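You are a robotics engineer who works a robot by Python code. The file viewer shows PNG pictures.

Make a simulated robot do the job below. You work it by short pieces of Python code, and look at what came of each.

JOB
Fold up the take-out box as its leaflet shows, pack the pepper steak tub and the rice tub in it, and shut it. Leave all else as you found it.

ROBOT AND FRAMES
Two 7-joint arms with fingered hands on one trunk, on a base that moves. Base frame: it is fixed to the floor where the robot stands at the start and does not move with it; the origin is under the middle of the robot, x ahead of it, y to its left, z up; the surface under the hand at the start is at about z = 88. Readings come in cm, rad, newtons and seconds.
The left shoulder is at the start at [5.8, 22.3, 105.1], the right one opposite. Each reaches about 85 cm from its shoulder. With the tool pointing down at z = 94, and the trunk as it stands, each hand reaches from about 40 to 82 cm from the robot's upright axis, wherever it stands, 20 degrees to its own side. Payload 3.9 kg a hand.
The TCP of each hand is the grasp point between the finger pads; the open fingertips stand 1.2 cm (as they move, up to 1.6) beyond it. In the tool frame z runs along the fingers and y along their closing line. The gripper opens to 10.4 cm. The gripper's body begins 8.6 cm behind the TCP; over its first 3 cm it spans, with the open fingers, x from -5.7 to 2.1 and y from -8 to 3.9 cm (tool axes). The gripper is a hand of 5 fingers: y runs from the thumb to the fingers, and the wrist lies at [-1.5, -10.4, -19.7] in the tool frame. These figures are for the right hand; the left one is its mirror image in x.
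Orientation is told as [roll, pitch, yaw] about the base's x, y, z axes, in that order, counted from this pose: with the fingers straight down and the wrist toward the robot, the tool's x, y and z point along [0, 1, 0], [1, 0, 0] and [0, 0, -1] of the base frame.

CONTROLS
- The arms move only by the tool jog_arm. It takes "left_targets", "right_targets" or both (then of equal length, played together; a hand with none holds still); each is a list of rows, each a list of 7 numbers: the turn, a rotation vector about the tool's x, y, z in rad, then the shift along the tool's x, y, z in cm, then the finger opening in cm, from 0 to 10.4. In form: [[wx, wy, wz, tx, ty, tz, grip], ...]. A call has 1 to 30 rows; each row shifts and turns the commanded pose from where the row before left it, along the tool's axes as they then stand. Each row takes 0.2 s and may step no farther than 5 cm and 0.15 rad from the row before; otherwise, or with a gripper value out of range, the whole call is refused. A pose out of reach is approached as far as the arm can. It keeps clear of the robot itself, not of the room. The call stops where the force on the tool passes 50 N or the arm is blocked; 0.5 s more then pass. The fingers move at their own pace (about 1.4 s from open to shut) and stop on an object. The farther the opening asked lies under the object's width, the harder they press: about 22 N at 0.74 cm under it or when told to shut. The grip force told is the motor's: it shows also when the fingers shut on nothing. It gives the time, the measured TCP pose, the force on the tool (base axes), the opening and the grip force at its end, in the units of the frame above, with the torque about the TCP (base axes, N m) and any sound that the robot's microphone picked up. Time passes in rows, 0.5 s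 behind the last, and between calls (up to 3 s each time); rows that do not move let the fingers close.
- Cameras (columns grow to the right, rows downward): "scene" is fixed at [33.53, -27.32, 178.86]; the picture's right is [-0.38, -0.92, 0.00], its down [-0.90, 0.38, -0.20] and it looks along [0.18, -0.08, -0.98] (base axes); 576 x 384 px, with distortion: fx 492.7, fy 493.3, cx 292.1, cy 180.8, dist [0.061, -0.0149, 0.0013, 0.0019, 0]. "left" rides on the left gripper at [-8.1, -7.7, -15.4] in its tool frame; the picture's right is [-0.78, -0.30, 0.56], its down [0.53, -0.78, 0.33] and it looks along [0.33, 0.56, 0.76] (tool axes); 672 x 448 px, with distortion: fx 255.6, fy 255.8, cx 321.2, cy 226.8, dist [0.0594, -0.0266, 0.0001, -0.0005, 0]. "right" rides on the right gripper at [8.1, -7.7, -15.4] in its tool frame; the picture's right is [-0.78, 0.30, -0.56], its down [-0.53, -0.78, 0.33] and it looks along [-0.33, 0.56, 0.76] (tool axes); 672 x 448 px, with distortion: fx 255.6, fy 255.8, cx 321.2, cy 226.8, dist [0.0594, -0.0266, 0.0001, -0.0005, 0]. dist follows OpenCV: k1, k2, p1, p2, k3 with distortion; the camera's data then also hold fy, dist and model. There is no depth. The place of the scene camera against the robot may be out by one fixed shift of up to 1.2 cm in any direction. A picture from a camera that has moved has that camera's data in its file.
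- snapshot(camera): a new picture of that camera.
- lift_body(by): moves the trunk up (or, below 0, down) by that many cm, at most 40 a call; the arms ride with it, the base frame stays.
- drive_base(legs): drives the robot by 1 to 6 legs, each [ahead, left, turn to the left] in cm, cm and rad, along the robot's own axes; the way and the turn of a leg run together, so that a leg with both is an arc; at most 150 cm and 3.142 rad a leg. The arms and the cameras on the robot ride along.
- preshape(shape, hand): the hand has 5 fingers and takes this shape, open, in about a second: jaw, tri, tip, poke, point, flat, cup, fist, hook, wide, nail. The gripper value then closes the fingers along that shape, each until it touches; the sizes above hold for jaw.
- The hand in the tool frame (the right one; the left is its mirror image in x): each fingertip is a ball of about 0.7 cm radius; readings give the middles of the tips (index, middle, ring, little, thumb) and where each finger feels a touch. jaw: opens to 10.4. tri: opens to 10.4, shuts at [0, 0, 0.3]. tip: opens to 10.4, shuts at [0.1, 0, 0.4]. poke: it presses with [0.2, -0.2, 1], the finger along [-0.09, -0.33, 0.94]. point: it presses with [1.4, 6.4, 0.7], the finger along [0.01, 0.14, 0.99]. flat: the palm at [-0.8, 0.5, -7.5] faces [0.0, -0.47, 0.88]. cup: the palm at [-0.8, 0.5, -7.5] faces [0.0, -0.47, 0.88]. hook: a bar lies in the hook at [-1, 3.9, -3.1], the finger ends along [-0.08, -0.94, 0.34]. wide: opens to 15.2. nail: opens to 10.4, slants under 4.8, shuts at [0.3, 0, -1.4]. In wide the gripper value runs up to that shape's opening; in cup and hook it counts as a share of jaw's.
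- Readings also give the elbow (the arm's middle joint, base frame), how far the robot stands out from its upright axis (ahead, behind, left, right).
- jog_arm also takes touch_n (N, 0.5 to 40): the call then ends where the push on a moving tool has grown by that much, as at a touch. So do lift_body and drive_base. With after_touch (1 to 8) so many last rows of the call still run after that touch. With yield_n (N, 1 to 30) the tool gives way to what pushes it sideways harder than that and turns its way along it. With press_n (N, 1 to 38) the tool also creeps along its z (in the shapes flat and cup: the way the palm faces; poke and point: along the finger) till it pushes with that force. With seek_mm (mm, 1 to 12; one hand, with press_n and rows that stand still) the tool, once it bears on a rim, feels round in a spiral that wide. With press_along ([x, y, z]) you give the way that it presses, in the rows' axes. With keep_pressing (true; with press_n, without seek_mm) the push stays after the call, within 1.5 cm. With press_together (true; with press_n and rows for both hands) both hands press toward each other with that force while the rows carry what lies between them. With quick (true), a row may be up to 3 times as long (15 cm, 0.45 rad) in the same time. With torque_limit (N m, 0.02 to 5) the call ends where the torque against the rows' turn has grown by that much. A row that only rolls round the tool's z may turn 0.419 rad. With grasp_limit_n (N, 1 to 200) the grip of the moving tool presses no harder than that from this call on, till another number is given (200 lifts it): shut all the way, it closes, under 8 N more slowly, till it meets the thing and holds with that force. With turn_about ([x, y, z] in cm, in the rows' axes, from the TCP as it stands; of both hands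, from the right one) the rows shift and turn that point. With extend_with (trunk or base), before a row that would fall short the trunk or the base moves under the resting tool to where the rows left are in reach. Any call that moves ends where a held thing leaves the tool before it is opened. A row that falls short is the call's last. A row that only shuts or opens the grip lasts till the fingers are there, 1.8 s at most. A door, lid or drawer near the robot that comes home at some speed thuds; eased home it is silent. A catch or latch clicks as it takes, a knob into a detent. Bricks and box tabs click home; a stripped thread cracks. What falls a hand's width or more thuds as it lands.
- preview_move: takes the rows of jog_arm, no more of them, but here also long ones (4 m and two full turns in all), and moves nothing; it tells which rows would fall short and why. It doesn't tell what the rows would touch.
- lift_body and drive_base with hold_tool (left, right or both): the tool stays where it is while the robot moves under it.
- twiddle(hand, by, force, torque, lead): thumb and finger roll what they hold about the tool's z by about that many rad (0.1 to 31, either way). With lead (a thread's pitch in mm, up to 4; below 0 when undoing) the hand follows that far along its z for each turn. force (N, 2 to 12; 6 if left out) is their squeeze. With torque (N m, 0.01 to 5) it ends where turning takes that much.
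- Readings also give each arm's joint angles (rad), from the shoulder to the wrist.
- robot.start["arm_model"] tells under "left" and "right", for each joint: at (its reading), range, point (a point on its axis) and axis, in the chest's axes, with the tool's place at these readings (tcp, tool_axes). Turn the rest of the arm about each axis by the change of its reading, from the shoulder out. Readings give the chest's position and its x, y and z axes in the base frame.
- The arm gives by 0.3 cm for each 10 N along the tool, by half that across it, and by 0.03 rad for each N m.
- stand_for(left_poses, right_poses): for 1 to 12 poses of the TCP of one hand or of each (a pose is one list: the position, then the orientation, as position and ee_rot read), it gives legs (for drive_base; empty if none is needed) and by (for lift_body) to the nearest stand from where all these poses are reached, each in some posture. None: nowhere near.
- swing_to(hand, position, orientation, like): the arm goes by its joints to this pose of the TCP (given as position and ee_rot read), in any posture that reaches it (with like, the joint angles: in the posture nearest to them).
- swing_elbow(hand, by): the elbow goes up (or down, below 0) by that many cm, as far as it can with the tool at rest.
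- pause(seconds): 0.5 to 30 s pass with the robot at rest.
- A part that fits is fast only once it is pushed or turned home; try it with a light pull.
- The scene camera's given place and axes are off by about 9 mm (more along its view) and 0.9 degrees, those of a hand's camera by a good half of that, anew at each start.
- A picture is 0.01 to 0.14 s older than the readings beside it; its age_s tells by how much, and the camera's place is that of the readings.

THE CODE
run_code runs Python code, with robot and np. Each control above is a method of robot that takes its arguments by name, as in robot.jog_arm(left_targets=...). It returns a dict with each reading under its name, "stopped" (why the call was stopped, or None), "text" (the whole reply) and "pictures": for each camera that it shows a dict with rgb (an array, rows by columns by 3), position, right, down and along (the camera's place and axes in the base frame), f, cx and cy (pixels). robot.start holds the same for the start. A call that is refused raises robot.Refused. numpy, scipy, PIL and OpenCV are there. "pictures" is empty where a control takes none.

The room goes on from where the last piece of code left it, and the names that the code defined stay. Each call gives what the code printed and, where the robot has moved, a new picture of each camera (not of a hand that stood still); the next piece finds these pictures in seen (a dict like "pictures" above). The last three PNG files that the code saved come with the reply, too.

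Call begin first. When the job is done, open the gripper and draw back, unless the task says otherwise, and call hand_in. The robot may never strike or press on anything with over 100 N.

Request:
begin()

```text
The code runs in /workdir/runs/start0.
t: 0.0
left_position: [56.49, -1.37, 103.26]
left_ee_rot: [0.001, 0.001, 0.0]
left_contact_force: [0.0, 0.3, -0.3]
left_torque: [-0.03, 0.02, -0.02]
left_width: 10.34
left_grip_force: 0.1
left_shape: jaw
left_fingertips: [[-0.52, 5.81, 0.27], [1.2, 5.93, 0.45], [2.85, 5.99, -0.04], [4.24, 5.68, -1.97], [0.08, -5.9, 0.23]]
left_joint angles: [1.642, 0.042, -0.822, 1.491, 0.667, -2.011, 0.932]
left_elbow: [38.24, 22.23, 103.25]
right_position: [35.58, -48.73, 101.41]
right_ee_rot: [0.002, 0.001, 0.002]
right_contact_force: [0.2, -0.1, -0.8]
right_torque: [0.05, -0.03, -0.02]
right_width: 10.37
right_grip_force: 0.0
right_shape: jaw
right_fingertips: [[0.63, 5.81, 0.3], [-1.12, 5.89, 0.38], [-2.82, 5.92, -0.03], [-4.23, 5.7, -1.91], [-0.01, -5.92, 0.21]]
right_joint angles: [0.967, 2.14, -0.597, 2.0, 1.988, -1.011, 0.087]
right_elbow: [-4.76, -50.17, 117.82]
trunk travel left (down, up): [-17.5, 21.6]
robot x, y, heading: [-0.19, -0.28, -0.0]
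stands out: [63.9, 42.4, 29.0, 57.6]
chest position: [2.01, -0.24, 105.67]
chest axes: [[0.9859, 0.0004, -0.1675], [0.0, 1.0, 0.0022], [0.1675, -0.0022, 0.9859]]
at 0 s; pictures: scene, right, left
```

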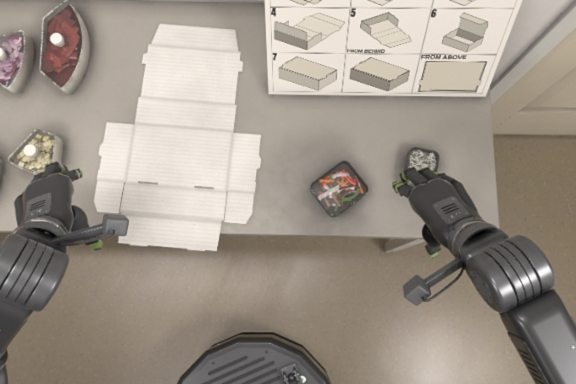

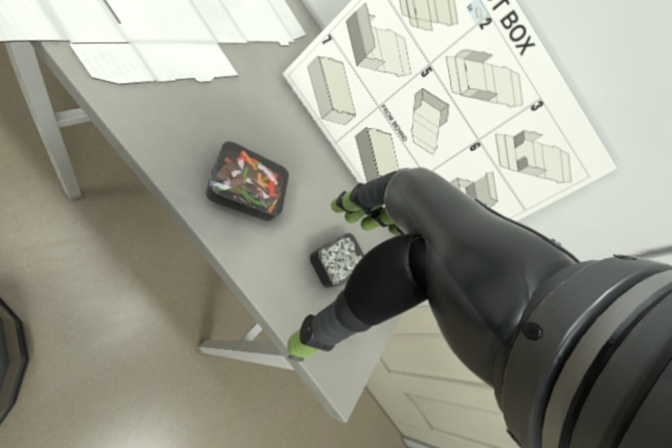

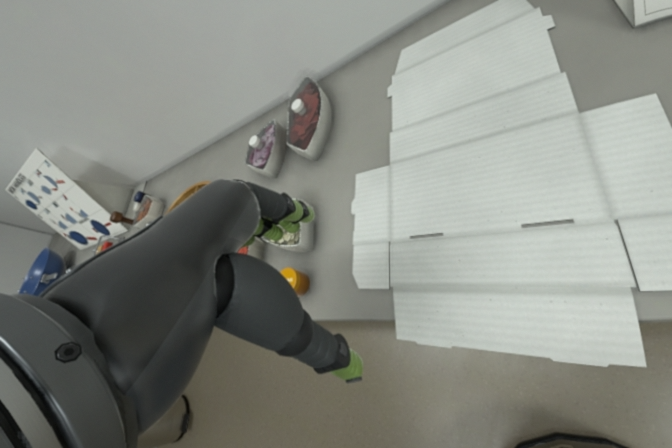

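```python
import cv2, json, os
from PIL import Image
print(robot.start.keys())
for k,p in robot.start['pictures'].items():
    print(k,{a:b for a,b in p.items() if a!='rgb'})
print(robot.start['arm_model'])
def save(rgb,name,box=None,s=2):
    im=Image.fromarray(np.asarray(rgb).astype(np.uint8))
    if box: im=im.crop(box)
    im=im.resize((int(im.width*s),int(im.height*s)),Image.LANCZOS)
    im.save(name)
P=robot.start['pictures']
save(P['scene']['rgb'],'a.png',s=2.5)
save(P['right']['rgb'],'b.png',(270,0,640,240),4)
save(P['left']['rgb'],'c.png',(330,0,672,400),3)
```

```text
dict_keys(['stopped', 'text', 't', 'left_position', 'left_ee_rot', 'left_contact_force', 'left_torque', 'left_width', 'left_grip_force', 'left_shape', 'left_fingertips', 'left_joint angles', 'left_elbow', 'right_position', 'right_ee_rot', 'right_contact_force', 'right_torque', 'right_width', 'right_grip_force', 'right_shape', 'right_fingertips', 'right_joint angles', 'right_elbow', 'trunk travel left (down, up)', 'robot x, y, heading', 'stands out', 'chest position', 'chest axes', 'pictures', 'arm_model'])
scene {'position': array([ 33.53, -27.32, 178.86]), 'right': array([-0.3848, -0.923 ,  0.    ]), 'down': array([-0.9046,  0.3772, -0.1984]), 'along': array([ 0.1832, -0.0764, -0.9801]), 'f': 492.7, 'cx': 292.1, 'cy': 180.8, 'fy': 493.3, 'dist': array([ 0.061 , -0.0149,  0.0013,  0.0019,  0.    ]), 'model': 'radial', 'age_s': 0.078}
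right {'position': array([ 27.82, -40.63, 116.81]), 'right': array([ 0.2972, -0.7767,  0.5553]), 'down': array([-0.7768, -0.5349, -0.3325]), 'along': array([ 0.5554, -0.3325, -0.7622]), 'f': 255.6, 'cx': 321.2, 'cy': 226.8, 'fy': 255.8, 'dist': array([ 0.0594, -0.0266,  0.0001, -0.0005,  0.    ]), 'model': 'radial', 'age_s': 0.018}
left {'position': array([ 48.81,  -9.36, 118.66]), 'right': array([-0.2966, -0.7748, -0.5584]), 'down': array([-0.7774,  0.5355, -0.33  ]), 'along': array([ 0.5547,  0.3362, -0.7611]), 'f': 255.6, 'cx': 321.2, 'cy': 226.8, 'fy': 255.8, 'dist': array([ 0.0594, -0.0266,  0.0001, -0.0005,  0.    ]), 'model': 'radial', 'age_s': 0.047}
{'left': {'at': [1.64288, 0.04171, -0.8217, 1.49051, 0.66741, -2.01027, 0.93253], 'range': [[-1.15192, 2.96706], [-0.40143, 2.56563], [-2.56563, 2.56563], [0.03491, 2.51327], [-2.86234, 2.86234], [-2.00713, 2.00713], [-3.00197, 3.00197]], 'point': [[3.89, 15.59, 0.02], [3.89, 22.54, 0.0], [13.69, 22.94, 0.72], [36.5, 22.43, 3.75], [39.07, 15.62, 10.43], [40.32, 0.72, 24.55], [44.31, 0.71, 20.78]], 'axis': [[-0.0004, -1.0, 0.0022], [-0.0731, 0.0022, 0.9973], [-0.9965, -0.0415, -0.0729], [0.0816, -0.682, -0.7268], [-0.0604, 0.7245, -0.6866], [-0.5517, -0.5975, -0.5819], [-0.7271, 0.0027, 0.6866]], 'slides': [False, False, False, False, False, False, False], 'tcp': [53.92, -0.84, 6.86], 'tool_axes': [[0.0005, 1.0, -0.0033], [0.9859, 0.0, 0.1675], [0.1675, -0.0034, -0.9859]]}, 'right': {'at': [0.96691, 2.14047, -0.59655, 1.9998, 1.98793, -1.01089, 0.08692], 'range': [[-1.15192, 2.96706], [-0.40143, 2.56563], [-2.56563, 2.56563], [0.03491, 2.51327], [-2.86234, 2.86234], [-2.00713, 2.00713], [-3.00197, 3.00197]], 'point': [[3.88, -15.12, 0.08], [3.88, -22.07, 0.1], [-0.49, -30.34, 3.12], [-8.97, -50.24, 11.0], [0.28, -51.3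, 14.31], [20.14, -49.76, 19.42], [24.14, -49.76, 15.64]], 'axis': [[-0.0004, -1.0, 0.0022], [-0.567, -0.0016, -0.8237], [-0.4445, -0.8413, 0.3076], [-0.2551, 0.4481, 0.8568], [0.9658, 0.0749, 0.2483], [0.0603, -0.996, 0.066], [0.7267, -0.0016, -0.6869]], 'slides': [False, False, False, False, False, False, False], 'tcp': [33.73, -48.3, 1.71], 'tool_axes': [[-0.0006, 1.0, -0.0029], [0.986, 0.0011, 0.167], [0.167, -0.0028, -0.986]]}}
at 0 s; pictures: a.png, b.png, c.png
```

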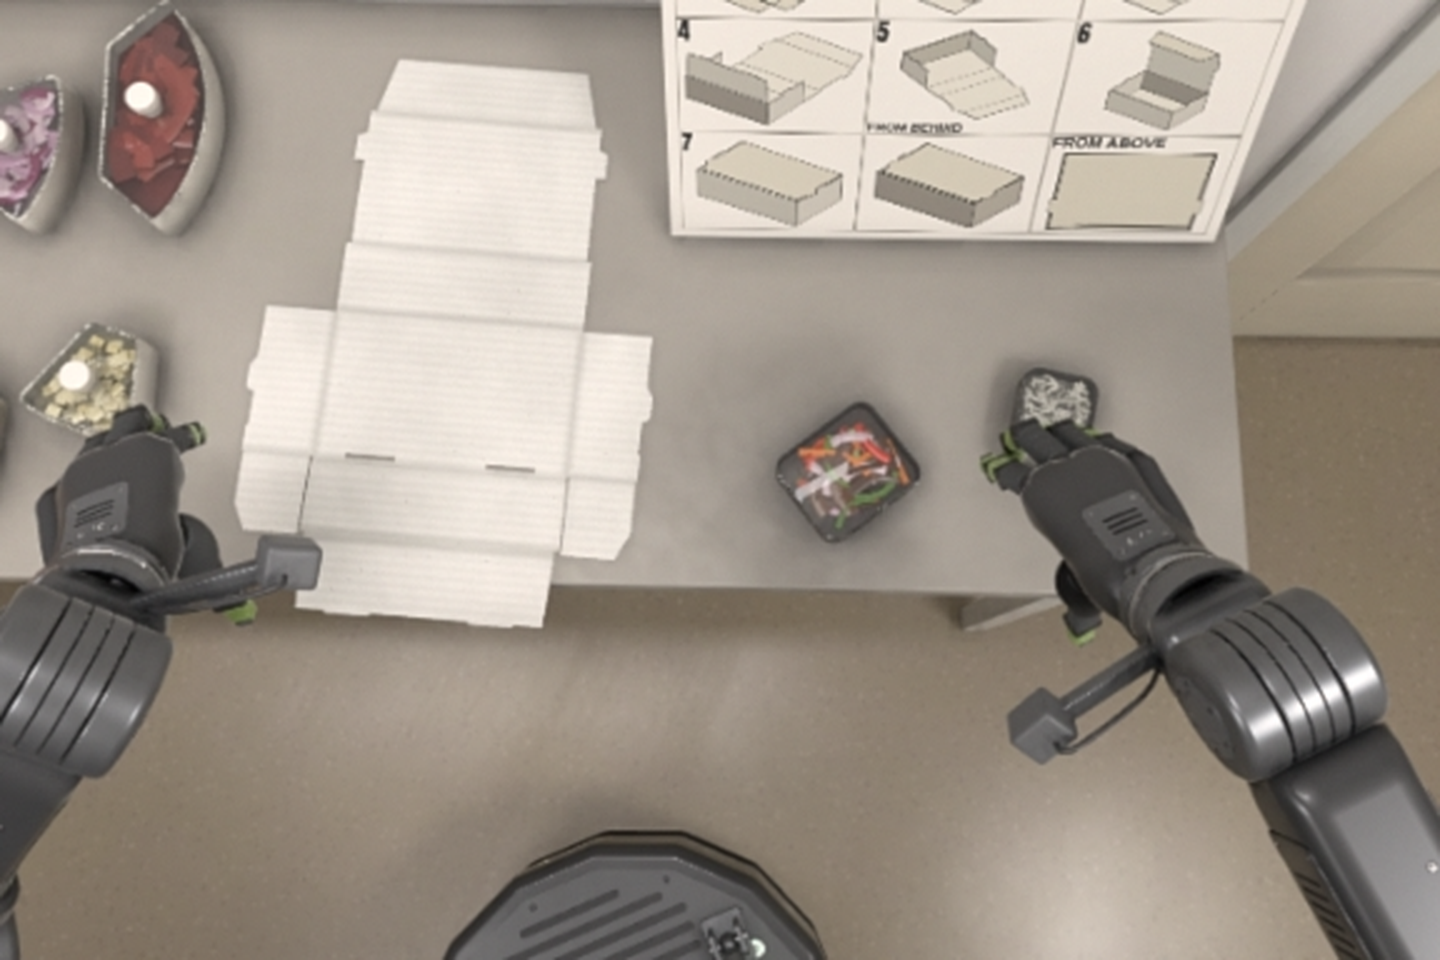

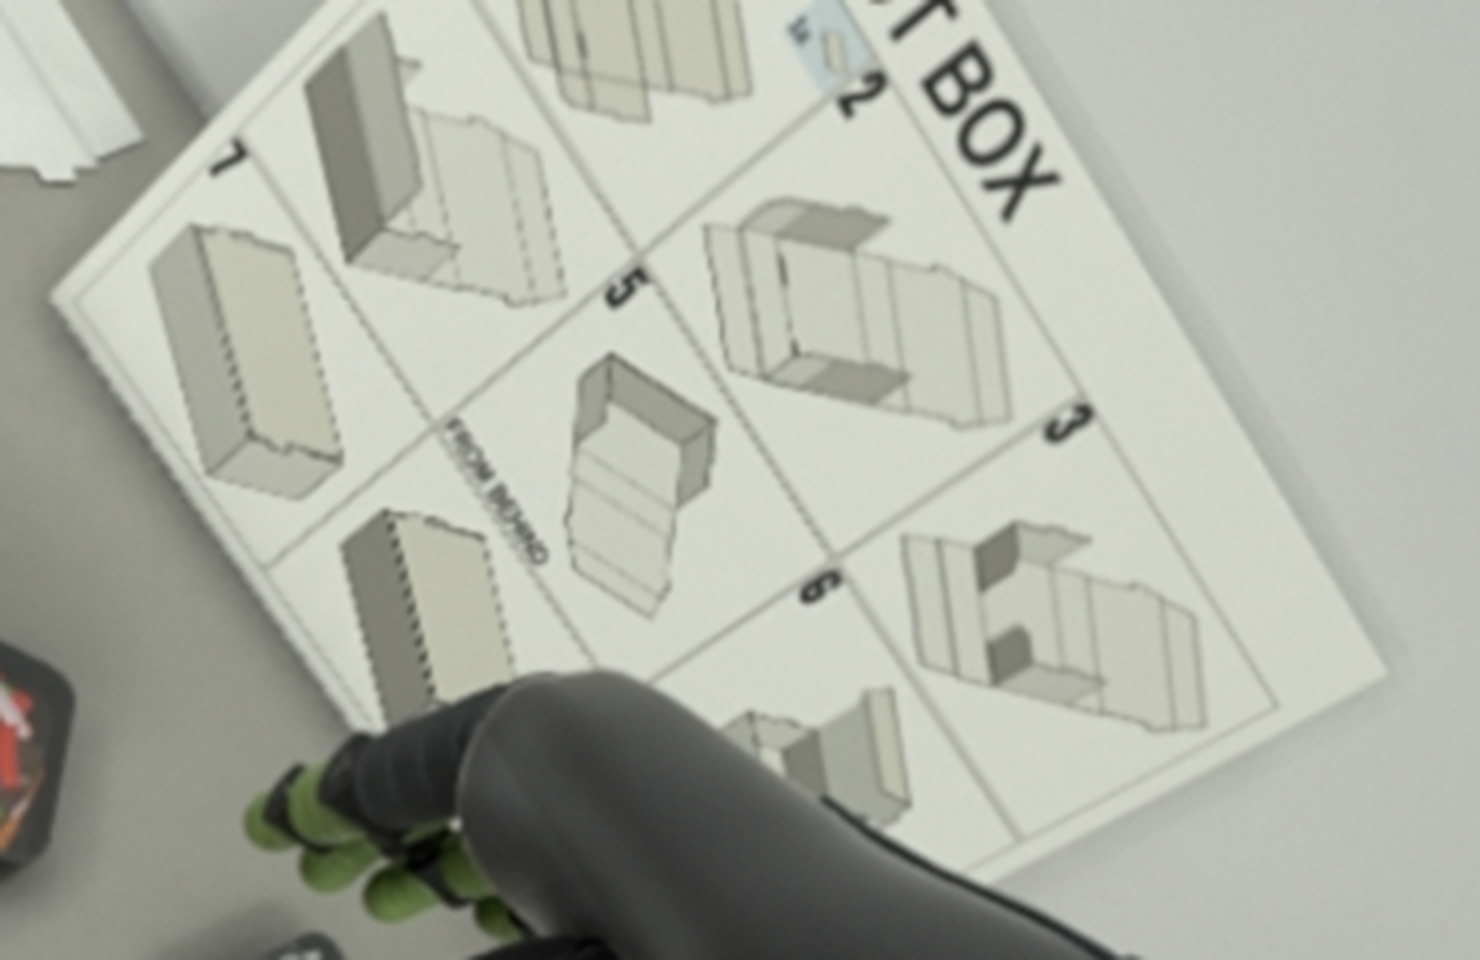

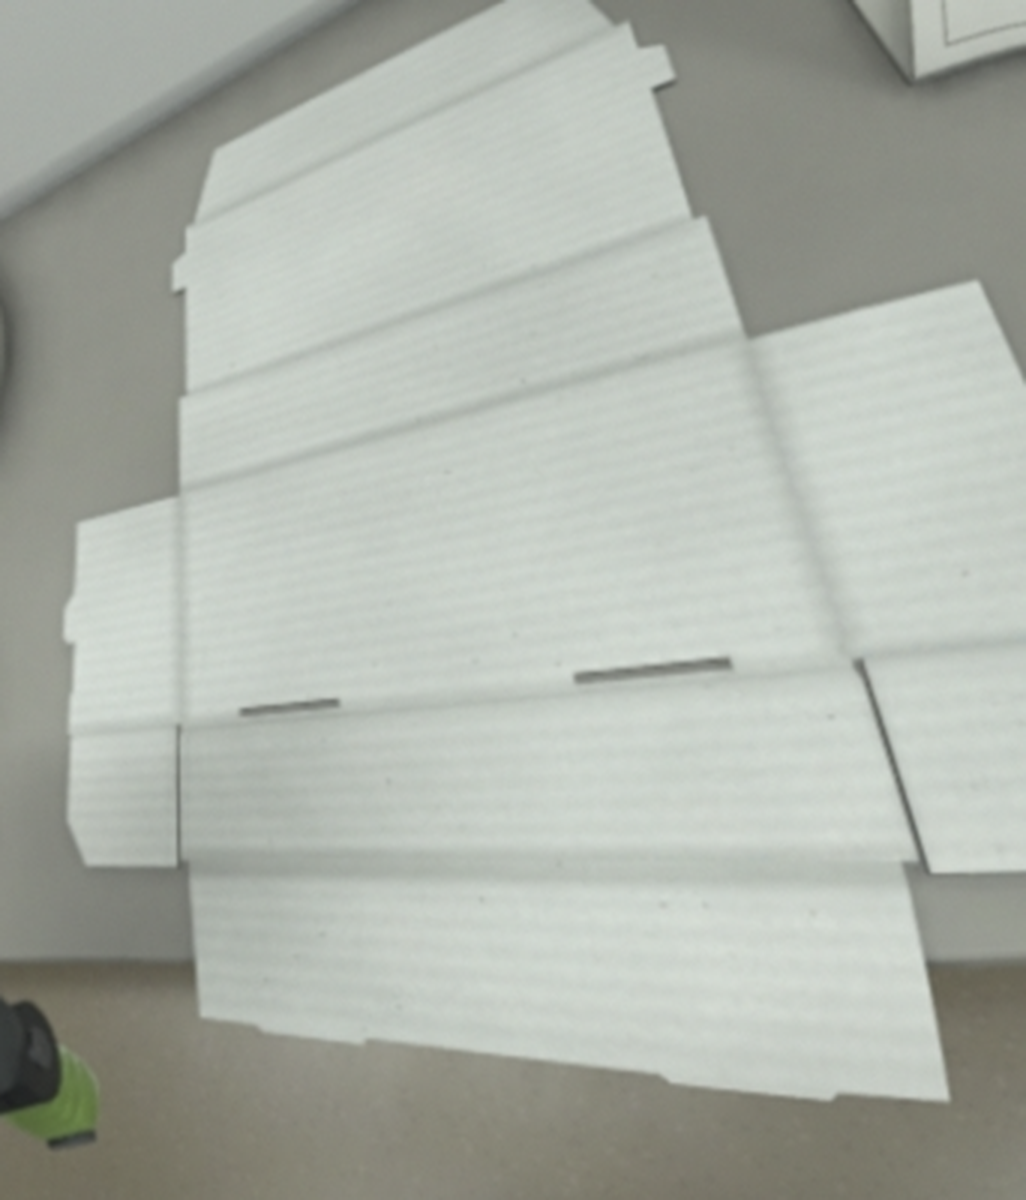

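```python
from scipy.spatial.transform import Rotation as Rot
np.set_printoptions(precision=2,suppress=True,linewidth=150)
R0=np.array([[0,1,0],[1,0,0],[0,0,-1.]]).T
def rpy2R(r): return Rot.from_euler('xyz',r).as_matrix()@R0
def R2rpy(R): return Rot.from_matrix(R@R0.T).as_euler('xyz')
def Kd(p): return np.array([[p['f'],0,p['cx']],[0,p['fy'],p['cy']],[0,0,1.]]),np.array(p['dist'],float)
def camR(p): return np.array([p['right'],p['down'],p['along']],float)
def ray(p,uv):
    K,d=Kd(p); n=cv2.undistortPoints(np.array([[uv]],float),K,d)[0,0]
    v=camR(p).T@np.array([n[0],n[1],1]); return np.array(p['position'],float),v/np.linalg.norm(v)
def onz(p,uv,z=88):
    o,v=ray(p,uv); return o+v*(z-o[2])/v[2]
def proj(p,X):
    X=np.atleast_2d(np.array(X,float)); K,d=Kd(p)
    c=(X-p['position'])@camR(p).T
    return cv2.projectPoints(c,np.zeros(3),np.zeros(3),K,d)[0][:,0]
def tri(obs):
    A=np.zeros((3,3));b=np.zeros(3)
    for p,uv in obs:
        o,v=ray(p,uv);M=np.eye(3)-np.outer(v,v);A+=M;b+=M@o
    X=np.linalg.solve(A,b)
    return X,[float(np.linalg.norm(np.cross(X-ray(p,uv)[0],ray(p,uv)[1]))) for p,uv in obs]
S=P['scene']
for n,uv in dict(edgeL=(0,578),edgeR=(1248,594),baseBL=(337,312),baseBR=(584,331),baseFL=(311,458),baseFR=(568,477),tuckL=(399,60),tuckR=(588,74),rollL=(296,607),rollR=(542,627),steak=(848,470),rice=(1057,400),leafL=(672,238),leafR=(1216,242),wall=(600,5)).items():
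    print(n,onz(S,(uv[0]/2.5,uv[1]/2.5)))
L=P['left']
def lc(u,v): return (330+u/3,v/3)
for n,(a,b) in dict(baseBL=((337,312),(180,495)),baseBR=((584,331),(748,337)),baseFL=((311,458),(180,724)),baseFR=((568,477),(858,660)),rollL=((296,607),(201,1016)),rollR=((542,627),(949,1101)),sideR=((652,337),(978,281)),sideL=((266,306),(78,522)),tuckL=((399,60),(214,151)),leafL=((672,238),(914,80))).items():
    print(n,tri([(S,(a[0]/2.5-.3,a[1]/2.5-.3)),(L,np.array(lc(*b))-.33)]))
```

```text
edgeL [62.35 18.08 88.  ]
edgeR [ 26.37 -65.06  88.  ]
baseBL [ 72.22 -10.78  88.  ]
baseBR [ 63.57 -27.68  88.  ]
baseFL [62.18 -5.28 88.  ]
baseFR [ 53.43 -22.45  88.  ]
tuckL [ 90.11 -22.26  88.  ]
tuckR [ 83.28 -35.74  88.  ]
rollL [52.09 -0.74 88.  ]
rollR [ 43.79 -16.71  88.  ]
steak [ 45.85 -42.02  88.  ]
rice [ 44.72 -58.71  88.  ]
leafL [ 67.94 -36.75  88.  ]
leafR [ 51.36 -75.26  88.  ]
wall [ 88.48 -38.83  88.  ]
baseBL (array([ 72.73, -10.02,  88.03]), [0.8125516091136469, 0.8125516091136392])
baseBR (array([ 64.74, -27.47,  86.61]), [0.6326880245971953, 0.6326880245971935])
baseFL (array([62.29, -4.86, 88.94]), [0.6549243334939391, 0.6549243334939464])
baseFR (array([ 54.33, -22.32,  85.74]), [0.32116323587151285, 0.32116323587151546])
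rollL (array([52.58,  0.17, 87.01]), [0.5915427708541742, 0.5915427708541656])
rollR (array([ 44.11, -16.36,  85.53]), [0.04156296676358532, 0.0415629667635699])
sideR (array([ 62.17, -32.27,  86.67]), [0.5485455928632346, 0.548545592863204])
sideL (array([74.57, -5.42, 89.02]), [0.7487543116171276, 0.7487543116171217])
tuckL (array([ 90.93, -21.41,  87.84]), [0.9569977878846493, 0.9569977878846623])
leafL (array([ 69.08, -36.54,  87.32]), [0.7946673184832276, 0.7946673184832433])
at 0 s; pictures: none, as the robot has not moved
```

```python
state=dict(robot.start)
def upd(r):
    for k,v in r.items():
        if k not in('pictures',): state[k]=v
    return r
def pose(h): return np.array(state[h+'_position'],float),rpy2R(state[h+'_ee_rot'])
grip={'left':10.4,'right':10.4}
def mkrows(p,R,wps,g0,step=4.0,astep=0.13,n=None):
    rows=[];g=g0
    for wp in wps:
        p1=np.array(wp[0],float) if wp[0] is not None else p
        R1=wp[1] if len(wp)>1 and wp[1] is not None else R
        g1=wp[2] if len(wp)>2 and wp[2] is not None else g
        rv=Rot.from_matrix(R.T@R1).as_rotvec()
        k=max(1,int(np.ceil(np.linalg.norm(p1-p)/step-1e-6)),int(np.ceil(np.linalg.norm(rv)/astep-1e-6)))
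        if n: k=max(k,n)
        Rc=R
        for i in range(k):
            rows.append([float(x) for x in list(rv/k)+list(Rc.T@(p1-p)/k)+[g1]])
            Rc=Rc@Rot.from_rotvec(rv/k).as_matrix()
        p,R,g=p1,R1,g1
    return rows,g
def brief(r,hs=('left','right')):
    s='t=%.1f stop=%s'%(r.get('t',0),r.get('stopped'))
    for h in hs:
        if h+'_position' in r:
            s+='\n %s p=%s rpy=%s F=%s w=%.2f gf=%.1f'%(h,np.array(r[h+'_position']),np.round(r[h+'_ee_rot'],2),np.array(r[h+'_contact_force']),r[h+'_width'],r[h+'_grip_force'])
    known=('t:','left_pos','left_ee','left_contact','left_torque','left_width','left_grip','left_shape','left_fingertips','left_joint','left_elbow','right_pos','right_ee','right_contact','right_torque','right_width','right_grip','right_shape','right_fingertips','right_joint','right_elbow','trunk travel','robot x','stands out','chest ')
    for l in r.get('text','').split('\n'):
        if l.strip() and not l.startswith(known): s+='\n  | '+l
    print(s)
def go(h,wps,step=4.0,astep=0.13,quiet=False,**kw):
    p,R=pose(h); rows,g=mkrows(p,R,wps,grip[h],step,astep); grip[h]=g
    for i in range(0,len(rows),30):
        r=upd(robot.jog_arm(**{h+'_targets':rows[i:i+30]},**kw))
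        if r['stopped']: break
    if not quiet: brief(r,(h,))
    return r
def prev(h,wps):
    p,R=pose(h); rows,g=mkrows(p,R,wps,grip[h],step=8,astep=0.3)
    r=robot.preview_move(**{h+'_targets':rows[:30]}); print(r['text']); return r
def E(r,p,y): return rpy2R([r,p,y])
r=go('right',[([42,-56,118],E(0,-0.35,-0.05))])
print(r['text'])
save(r['pictures']['right']['rgb'],'a.png',s=2.2)
```

```text
t=2.6 stop=None
 right p=[ 41.82 -55.93 118.3 ] rpy=[-0.   -0.35 -0.05] F=[-0.6 -0.2  0.2] w=10.38 gf=0.0
  | right joints allow a turn about the tool's z of: [2.618, -1.396]
t: 2.6
left_position: [56.48, -1.36, 103.23]
left_ee_rot: [0.001, 0.001, 0.0]
left_contact_force: [0.2, 0.0, 0.0]
left_torque: [0.0, 0.01, 0.01]
left_width: 10.34
left_grip_force: 0.0
left_shape: jaw
left_fingertips: [[-0.52, 5.81, 0.27], [1.2, 5.93, 0.45], [2.85, 5.99, -0.04], [4.24, 5.68, -1.97], [0.08, -5.9, 0.23]]
left_joint angles: [1.641, 0.042, -0.822, 1.492, 0.667, -2.011, 0.932]
left_elbow: [38.24, 22.23, 103.25]
right_position: [41.82, -55.93, 118.3]
right_ee_rot: [-0.001, -0.35, -0.048]
right_contact_force: [-0.6, -0.2, 0.2]
right_torque: [0.0, 0.02, 0.01]
right_width: 10.38
right_grip_force: 0.0
right_shape: jaw
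right_fingertips: [[0.63, 5.81, 0.3], [-1.12, 5.89, 0.38], [-2.82, 5.92, -0.03], [-4.23, 5.7, -1.91], [-0.01, -5.92, 0.21]]
right_joint angles: [0.761, 2.042, -0.131, 1.532, 2.042, -1.068, -0.059]
right_elbow: [-0.54, -51.52, 118.37]
right joints allow a turn about the tool's z of: [2.618, -1.396]
trunk travel left (down, up): [-17.5, 21.6]
robot x, y, heading: [-0.19, -0.28, -0.0]
stands out: [63.9, 42.4, 29.0, 62.1]
chest position: [2.01, -0.26, 105.72]
chest axes: [[0.986, 0.0004, -0.1669], [0.0, 1.0, 0.0024], [0.1669, -0.0024, 0.986]]
Traceback (most recent call last):
  File "code3", line 46, in <module>
    save(r['pictures']['right']['rgb'],'a.png',s=2.2)
         ~~~~~~~~~~~~~^^^^^^^^^
KeyError: 'right'
at 3 s; pictures: scene, right
```

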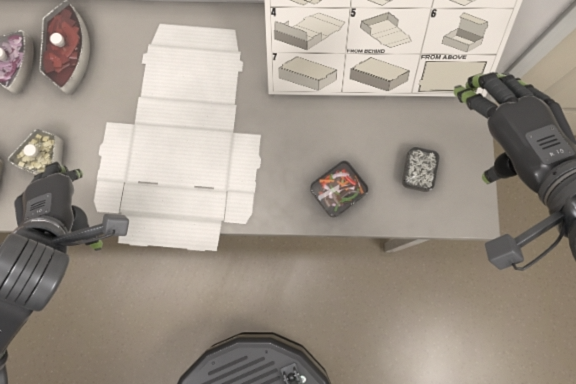

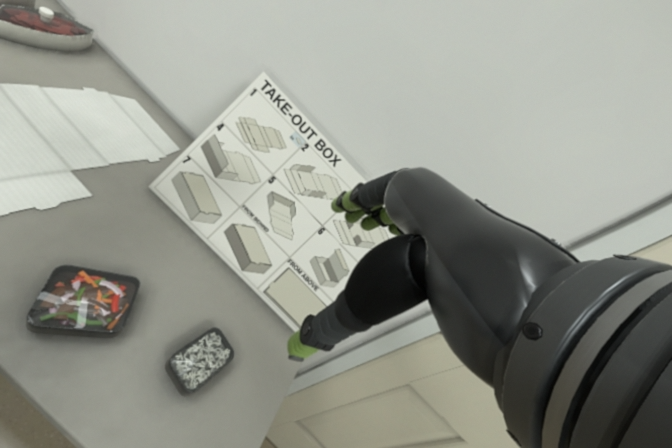

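```python
def snap(c):
    r=robot.snapshot(camera=c); return r['pictures'][c]
p1=snap('right')
print(tri([(p1,(149,186)),(S,(672/2.5,238/2.5))]))
print(tri([(p1,(264,71)),(P['right'],(270+980/4,-1))]))
o,v=ray(p1,(264,71)); print(o,v)
r=go('right',[([50,-68,112],E(0,-0.2,-0.25))])
p2=snap('right')
save(p2['rgb'],'a.png',s=2.2)
```

```text
(array([ 66.86, -36.86,  91.78]), [0.5841084336918329, 0.5841084336918321])
(array([ 55.92, -46.91, 119.06]), [4.1467616252043, 4.146761625204314])
[ 29.58 -47.2  130.11] [ 0.96  0.08 -0.27]
t=4.1 stop=None
 right p=[ 49.97 -67.57 112.15] rpy=[ 0.   -0.2  -0.25] F=[ 0.2 -0.1 -0.9] w=10.38 gf=0.1
  | right joints allow a turn about the tool's z of: [1.92, -0.524]
at 4 s; pictures: scene, right, a.png
```

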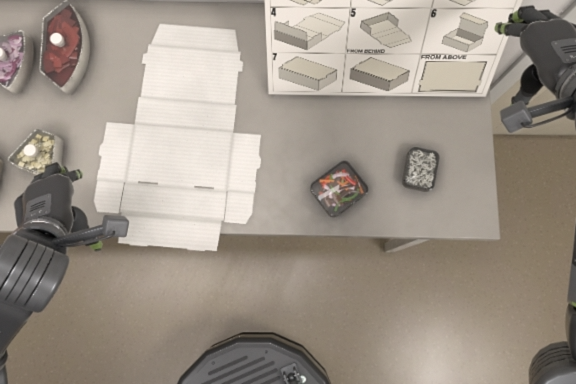

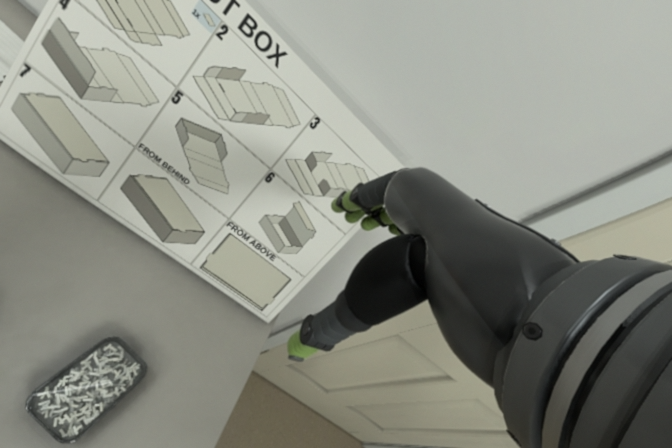

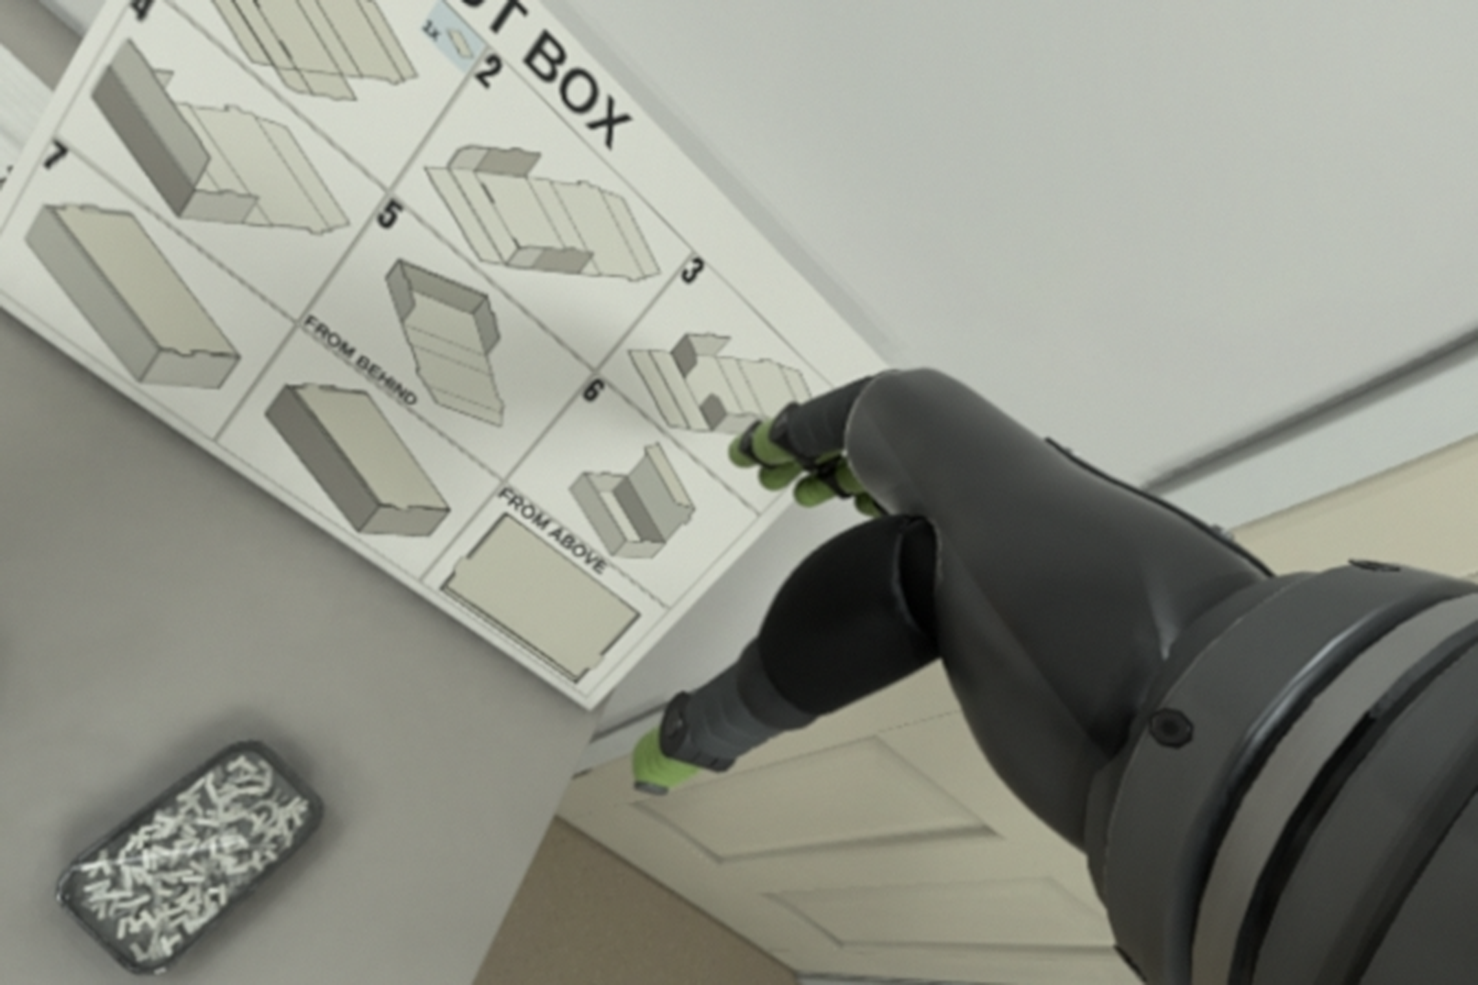

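```python
def rect(p,src,size,name=None):
    # src: 4 pixel pts (TL,TR,BR,BL) -> undistorted homography warp
    K,d=Kd(p); s=cv2.undistortPoints(np.array([src],float),K,d)[0]
    W,H=size; Hm=cv2.getPerspectiveTransform(np.float32([[0,0],[W,0],[W,H],[0,H]]),np.float32(s))
    u,v=np.meshgrid(np.arange(W),np.arange(H)); q=Hm@np.stack([u.ravel(),v.ravel(),np.ones(u.size)]); q=q/q[2]
    m=cv2.projectPoints(q.T.copy(),np.zeros(3),np.zeros(3),K,d)[0].reshape(H,W,2).astype(np.float32)
    im=cv2.remap(np.asarray(p['rgb']),m[...,0],m[...,1],cv2.INTER_LANCZOS4)
    if name: Image.fromarray(im).save(name)
    return im
src=np.array([(390,190),(762,520),(585,688),(216,440)])/2.2
rect(p2,src,(1200,800),'a.png')
save(S['rgb'],'b.png',(262,0,525,100),6)
```

```text
Traceback (most recent call last):
  File "code5", line 12, in <module>
    rect(p2,src,(1200,800),'a.png')
    ~~~~^^^^^^^^^^^^^^^^^^^^^^^^^^^
  File "code5", line 5, in rect
    W,H=size; Hm=cv2.getPerspectiveTransform(np.float32([[0,0],[W,0],[W,H],[0,H]]),np.float32(s))
                 ~~~~~~~~~~~~~~~~~~~~~~~~~~~^^^^^^^^^^^^^^^^^^^^^^^^^^^^^^^^^^^^^^^^^^^^^^^^^^^^^
cv2.error: OpenCV(4.12.0) /io/opencv/modules/imgproc/src/imgwarp.cpp:3565: error: (-215:Assertion failed) src.checkVector(2, CV_32F) == 4 && dst.checkVector(2, CV_32F) == 4 in function 'getPerspectiveTransform'
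at 4 s; pictures: none, as the robot has not moved
```

```python
def rect(p,src,size,name=None):
    K,d=Kd(p); s=cv2.undistortPoints(np.array(src,float).reshape(-1,1,2),K,d).reshape(-1,2)
    W,H=size; Hm=cv2.getPerspectiveTransform(np.float32([[0,0],[W,0],[W,H],[0,H]]),np.float32(s))
    u,v=np.meshgrid(np.arange(W),np.arange(H)); q=Hm@np.stack([u.ravel(),v.ravel(),np.ones(u.size)]); q=q/q[2]
    m=dist_px(p,q[0],q[1]).reshape(H,W,2).astype(np.float32)
    im=cv2.remap(np.asarray(p['rgb']),m[...,0],m[...,1],cv2.INTER_LANCZOS4)
    if name: Image.fromarray(im).save(name)
    return im
def dist_px(p,x,y):
    k1,k2,p1_,p2_,k3=p['dist']; r2=x*x+y*y; a=1+k1*r2+k2*r2*r2
    a=np.where(r2>3.2,1e3,a)
    xd=x*a+2*p1_*x*y+p2_*(r2+2*x*x); yd=y*a+p1_*(r2+2*y*y)+2*p2_*x*y
    return np.stack([p['f']*xd+p['cx'],p['fy']*yd+p['cy']],-1)
src=np.array([(390,190),(762,520),(585,688),(216,440)])/2.2
rect(p2,src,(1200,800),'a.png')
save(S['rgb'],'b.png',(262,0,525,100),6)
```

```text
at 4 s; pictures: a.png, b.png
```

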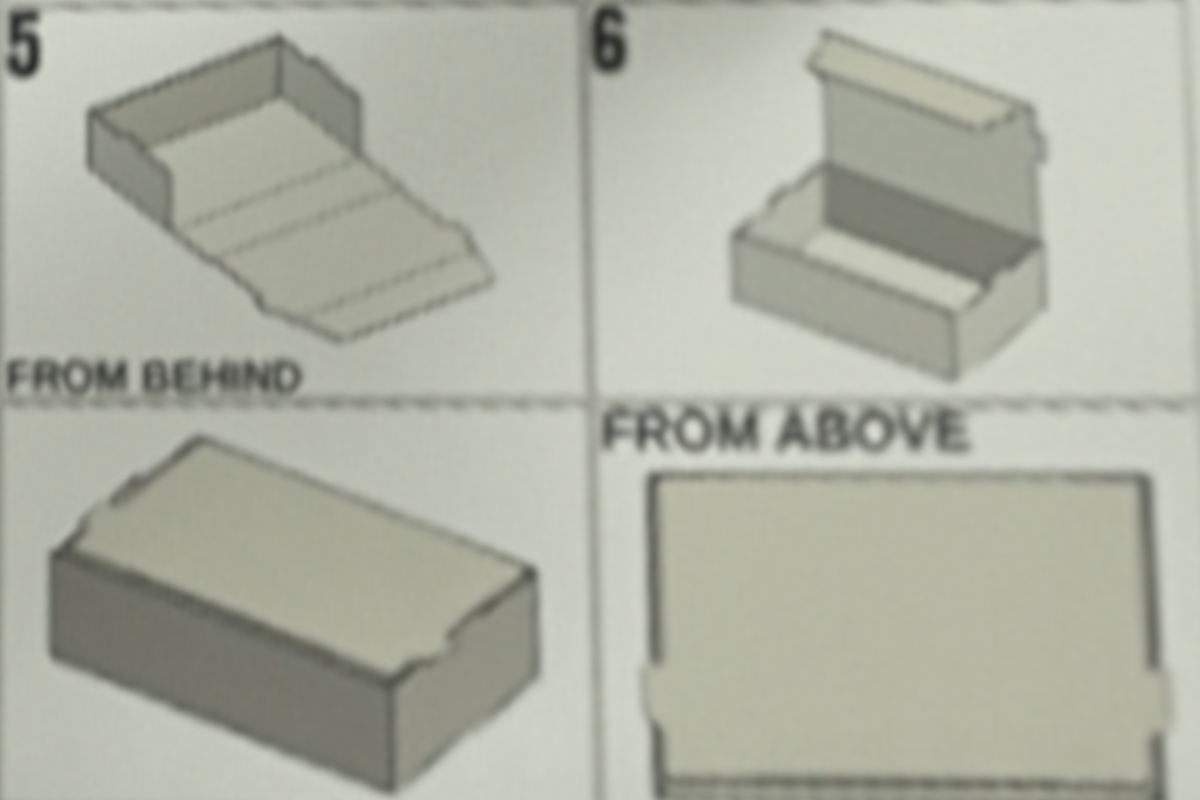

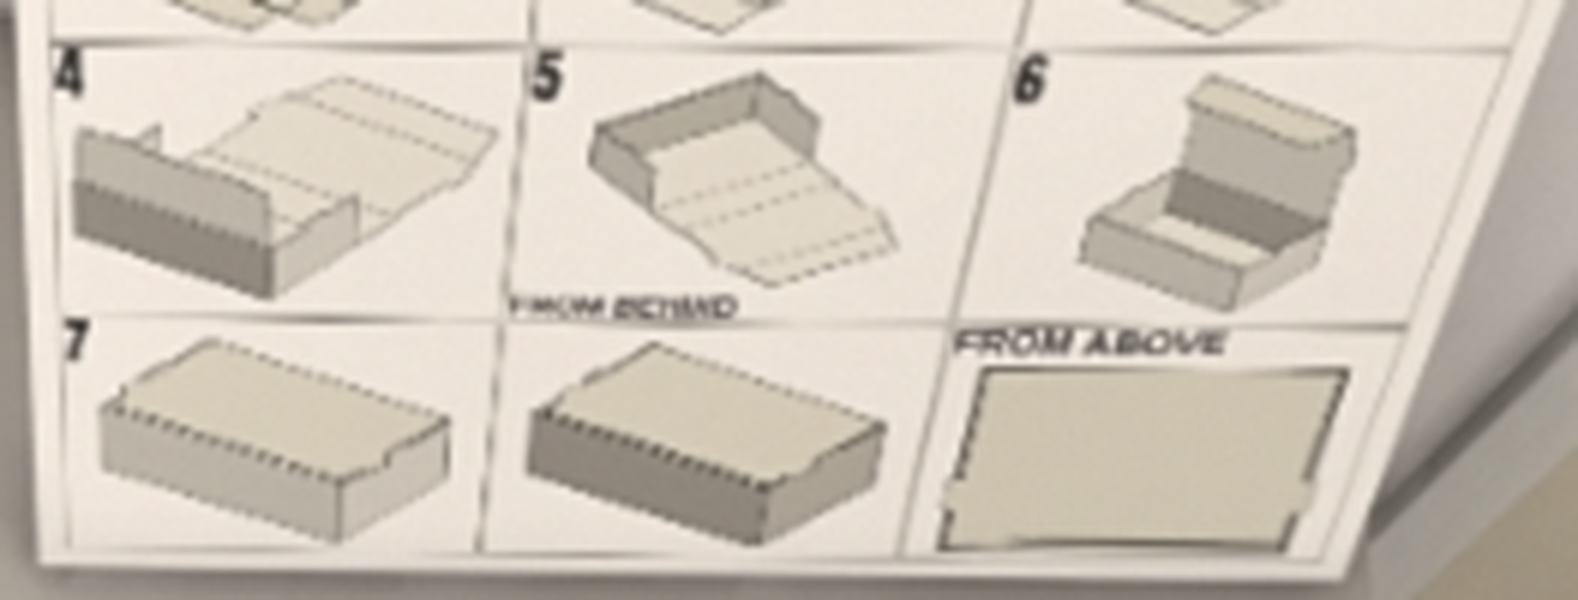

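```python
r=go('right',[([40,-40,112],E(0,0,0.0))])
r=upd(robot.lift_body(by=12)); brief(r)
print(r['text'])
```

```text
t=6.4 stop=None
 right p=[ 40.11 -40.34 111.57] rpy=[-0.    0.01 -0.  ] F=[ 0.  -0.6 -0.1] w=10.38 gf=0.1
  | right joints allow a turn about the tool's z of: [2.094, -1.92]
t=8.4 stop=None
 left p=[ 56.43  -1.33 115.2 ] rpy=[ 0.  0. -0.] F=[ 0.2  0.  -0.5] w=10.34 gf=0.1
 right p=[ 40.04 -40.41 123.58] rpy=[-0.  0.  0.] F=[-0.1 -0.1 -0.1] w=10.38 gf=0.1
t: 8.4
left_position: [56.43, -1.33, 115.2]
left_ee_rot: [0.001, 0.001, -0.002]
left_contact_force: [0.2, 0.0, -0.5]
left_torque: [0.01, 0.02, 0.02]
left_width: 10.34
left_grip_force: 0.1
left_shape: jaw
left_fingertips: [[-0.52, 5.81, 0.27], [1.2, 5.93, 0.45], [2.85, 5.99, -0.04], [4.24, 5.68, -1.97], [0.08, -5.9, 0.23]]
left_joint angles: [1.422, -0.079, -0.644, 1.344, 0.403, -1.976, 0.712]
left_elbow: [34.34, 18.67, 113.44]
right_position: [40.04, -40.41, 123.58]
right_ee_rot: [-0.005, 0.003, 0.0]
right_contact_force: [-0.1, -0.1, -0.1]
right_torque: [0.03, -0.01, -0.01]
right_width: 10.38
right_grip_force: 0.1
right_shape: jaw
right_fingertips: [[0.63, 5.81, 0.3], [-1.12, 5.89, 0.38], [-2.82, 5.92, -0.03], [-4.23, 5.7, -1.91], [-0.01, -5.92, 0.21]]
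right_joint angles: [0.154, 2.086, 0.316, 1.805, 1.955, -1.23, 0.379]
right_elbow: [1.87, -50.58, 134.8]
trunk travel left (down, up): [-29.5, 9.6]
robot x, y, heading: [-0.19, -0.28, -0.0]
stands out: [64.0, 37.0, 28.0, 58.4]
chest position: [-1.83, -0.23, 118.03]
chest axes: [[0.9993, 0.0001, -0.0363], [0.0, 1.0, 0.0023], [0.0363, -0.0023, 0.9993]]
at 8 s; pictures: scene, right, left
```

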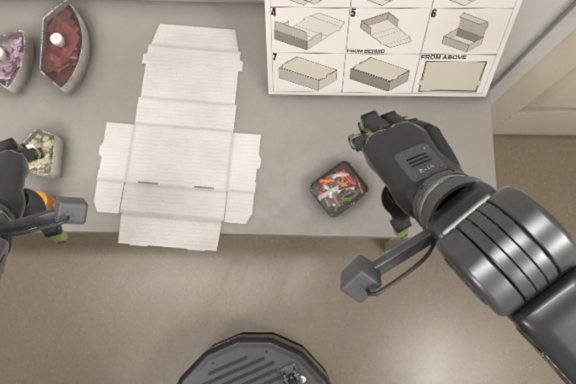

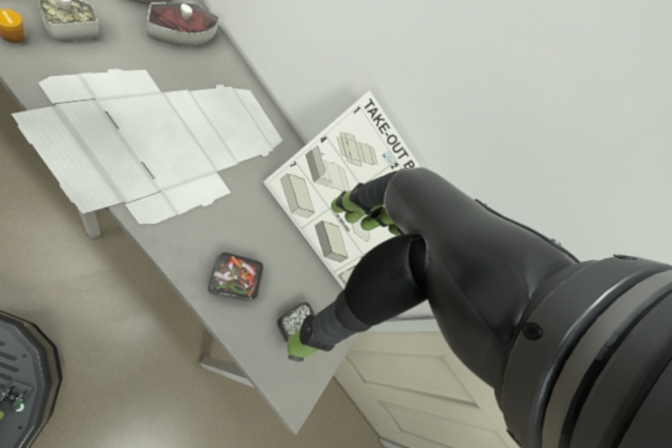

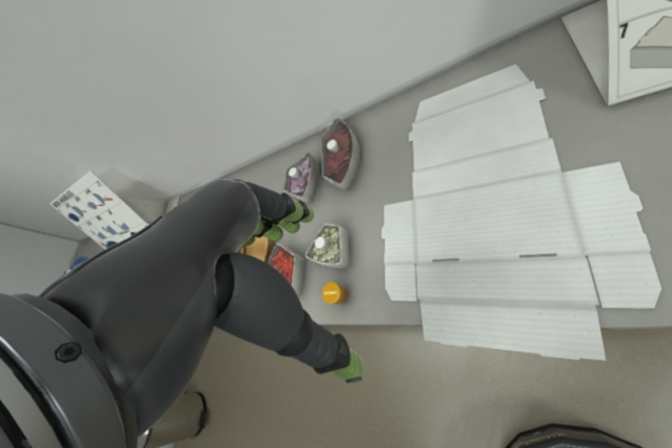

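```python
r=upd(robot.drive_base(legs=[[0,0,-0.41],[0,7,0]])); brief(r)
print(state['robot x, y, heading'],state['chest position'],state['chest axes'])
```

```text
t=11.4 stop=None
 left p=[ 53.89 -17.53 115.23] rpy=[ 0.    0.   -0.41] F=[ 0.2 -0.2  0. ] w=10.34 gf=0.0
 right p=[ 23.29 -46.97 123.71] rpy=[-0.    0.   -0.41] F=[-0.7 -0.5 -0.6] w=10.38 gf=0.0
[2.36, 5.96, -0.408] [0.86, 6.79, 118.08] [[0.9163, -0.399, -0.0362], [0.3993, 0.9168, 0.0022], [0.0323, -0.0164, 0.9993]]
at 11 s; pictures: scene, right, left
```

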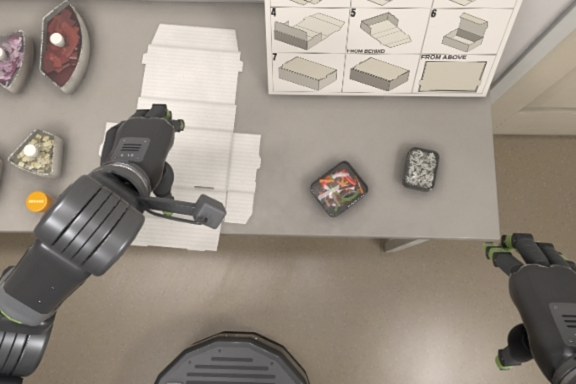

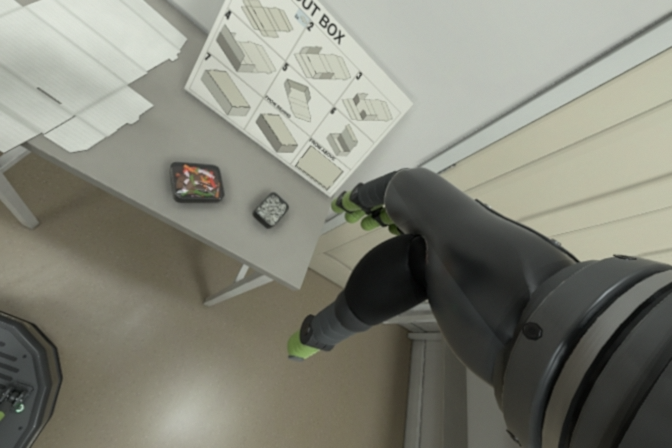

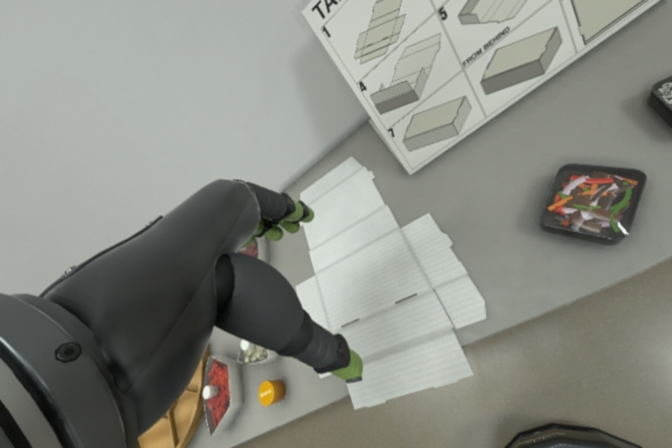

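```python
TH=-0.408; OW=np.array([2.36,5.96,0]); RW=Rot.from_euler('z',TH).as_matrix()
def toW(p): return (np.array(p,float)-OW)@RW
def toB(p): return np.array(p,float)@RW.T+OW
def pose(h): return toW(state[h+'_position']),RW.T@rpy2R(state[h+'_ee_rot'])
def picW(p,h=None):
    q=dict(p); q['position']=toW(p['position'])
    for k in('right','down','along'): q[k]=RW.T@np.array(p[k],float)
    q['cam']=h
    if h in('left','right'): q['tp'],q['tR']=pose(h)
    return q
def snap(c):
    r=robot.snapshot(camera=c); upd(r); return picW(r['pictures'][c],c)
def brief(r,hs=('left','right')):
    s='t=%.1f stop=%s'%(r.get('t',0),r.get('stopped'))
    for h in hs:
        if h+'_position' in r:
            s+='\n %s p=%s rpy=%s F=%s w=%.2f gf=%.1f'%(h,toW(r[h+'_position']),R2rpy(RW.T@rpy2R(r[h+'_ee_rot'])),RW.T@np.array(r[h+'_contact_force']),r[h+'_width'],r[h+'_grip_force'])
    known=('t:','left_pos','left_ee','left_contact','left_torque','left_width','left_grip','left_shape','left_fingertips','left_joint','left_elbow','right_pos','right_ee','right_contact','right_torque','right_width','right_grip','right_shape','right_fingertips','right_joint','right_elbow','trunk travel','robot x','stands out','chest ','right joints allow','left joints allow')
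    for l in r.get('text','').split('\n'):
        if l.strip() and not l.startswith(known): s+='\n  | '+l
    print(s)
SW=picW(S,'scene')
for n,uv in dict(edgeL=(0,578),edgeR=(1248,594),baseBL=(337,312),baseBR=(584,331),baseFL=(311,458),baseFR=(568,477),tuckL=(399,60),tuckR=(588,74),rollL=(296,607),rollR=(542,627),steak=(848,470),rice=(1057,400),leafL=(672,238),leafR=(1216,242),wall=(600,5),dish1=(160,380),dish2=(225,130),cap=(95,505)).items():
    print(n,onz(SW,(uv[0]/2.5,uv[1]/2.5)))
print(pose('left')[0],pose('right')[0])
views=[snap('left'),snap('right')]
go('left',[([50,22,112],E(0,0,0))]); views.append(snap('left'))
go('right',[([52,-16,110],E(0,0,0))]); views.append(snap('right'))
```

```text
edgeL [50.26 34.93 88.  ]
edgeR [ 50.21 -55.66  88.  ]
baseBL [70.77 12.35 88.  ]
baseBR [69.53 -6.6  88.  ]
baseFL [59.36 13.42 88.  ]
baseFR [58.15 -5.81 88.  ]
tuckL [91.75  8.92 88.  ]
tuckR [90.82 -6.17 88.  ]
rollL [48.31 13.58 88.  ]
rollR [47.03 -4.36 88.  ]
steak [ 58.96 -26.79  88.  ]
rice [ 64.55 -42.55  88.  ]
leafL [ 77.15 -13.18  88.  ]
leafR [ 77.21 -55.11  88.  ]
wall [96.82 -6.94 88.  ]
dish1 [65.21 25.14 88.  ]
dish2 [85.5  22.11 88.  ]
cap [55.66 28.84 88.  ]
[ 56.62  -1.12 115.23] [ 40.21 -40.28 123.71]
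t=13.9 stop=None
 left p=[ 49.85  22.14 112.13] rpy=[-0.    0.   -0.01] F=[0.05 0.13 1.  ] w=10.37 gf=0.0
t=16.7 stop=None
 right p=[ 52.5  -16.08 110.07] rpy=[ 0. -0. -0.] F=[-0.42  0.47 -0.1 ] w=10.38 gf=0.0
at 17 s; pictures: scene, right, left
```

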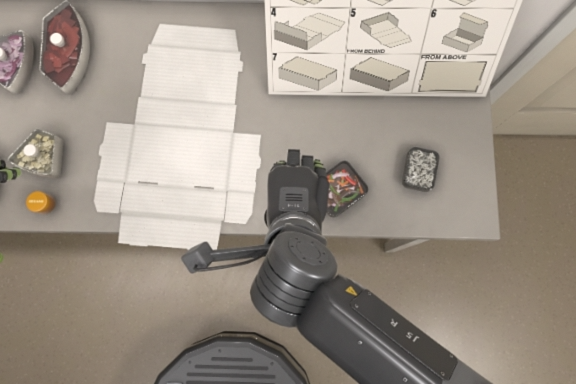

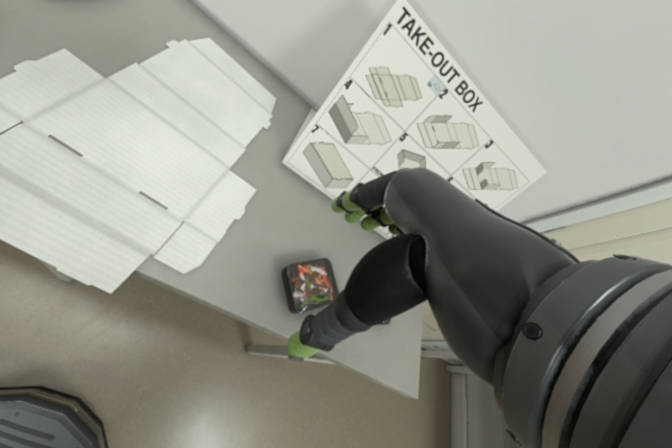

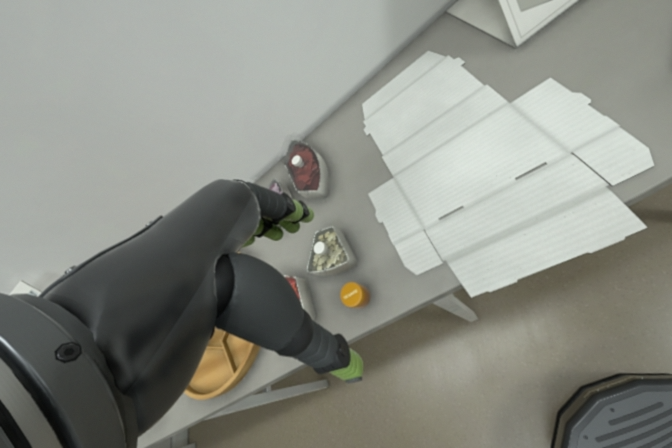

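```python
go('right',[([56,-24,104],E(0,-0.3,0.5))]); views.append(snap('right'))
go('right',[([54,-20,98],E(0,-0.7,0.5))]); views.append(snap('right'))
go('left',[([52,16,104],E(0,-0.3,0.0))]); views.append(snap('left'))
go('left',[([52,14,97],E(0,-0.7,-0.2))]); views.append(snap('left'))
save(views[-3]['rgb'],'a.png',(0,50,400,350),3.5)
save(views[-1]['rgb'],'b.png',(250,100,672,448),3.2)
```

```text
t=18.7 stop=None
 right p=[ 55.69 -23.93 103.78] rpy=[-0.  -0.3  0.5] F=[-0.65 -1.26 -0.6 ] w=10.38 gf=0.0
t=20.3 stop=None
 right p=[ 54.15 -20.07  98.02] rpy=[ 0.  -0.7  0.5] F=[ 0.51 -0.43  0.2 ] w=10.38 gf=0.1
t=22.3 stop=None
 left p=[ 51.99  15.87 103.91] rpy=[-0.  -0.3  0. ] F=[-0.73 -1.08  0.7 ] w=10.37 gf=0.0
t=23.6 stop=None
 left p=[52.09 14.01 97.07] rpy=[ 0.   -0.71 -0.2 ] F=[-0.06 -0.35  0.6 ] w=10.37 gf=0.0
at 24 s; pictures: scene, right, left, a.png, b.png
```

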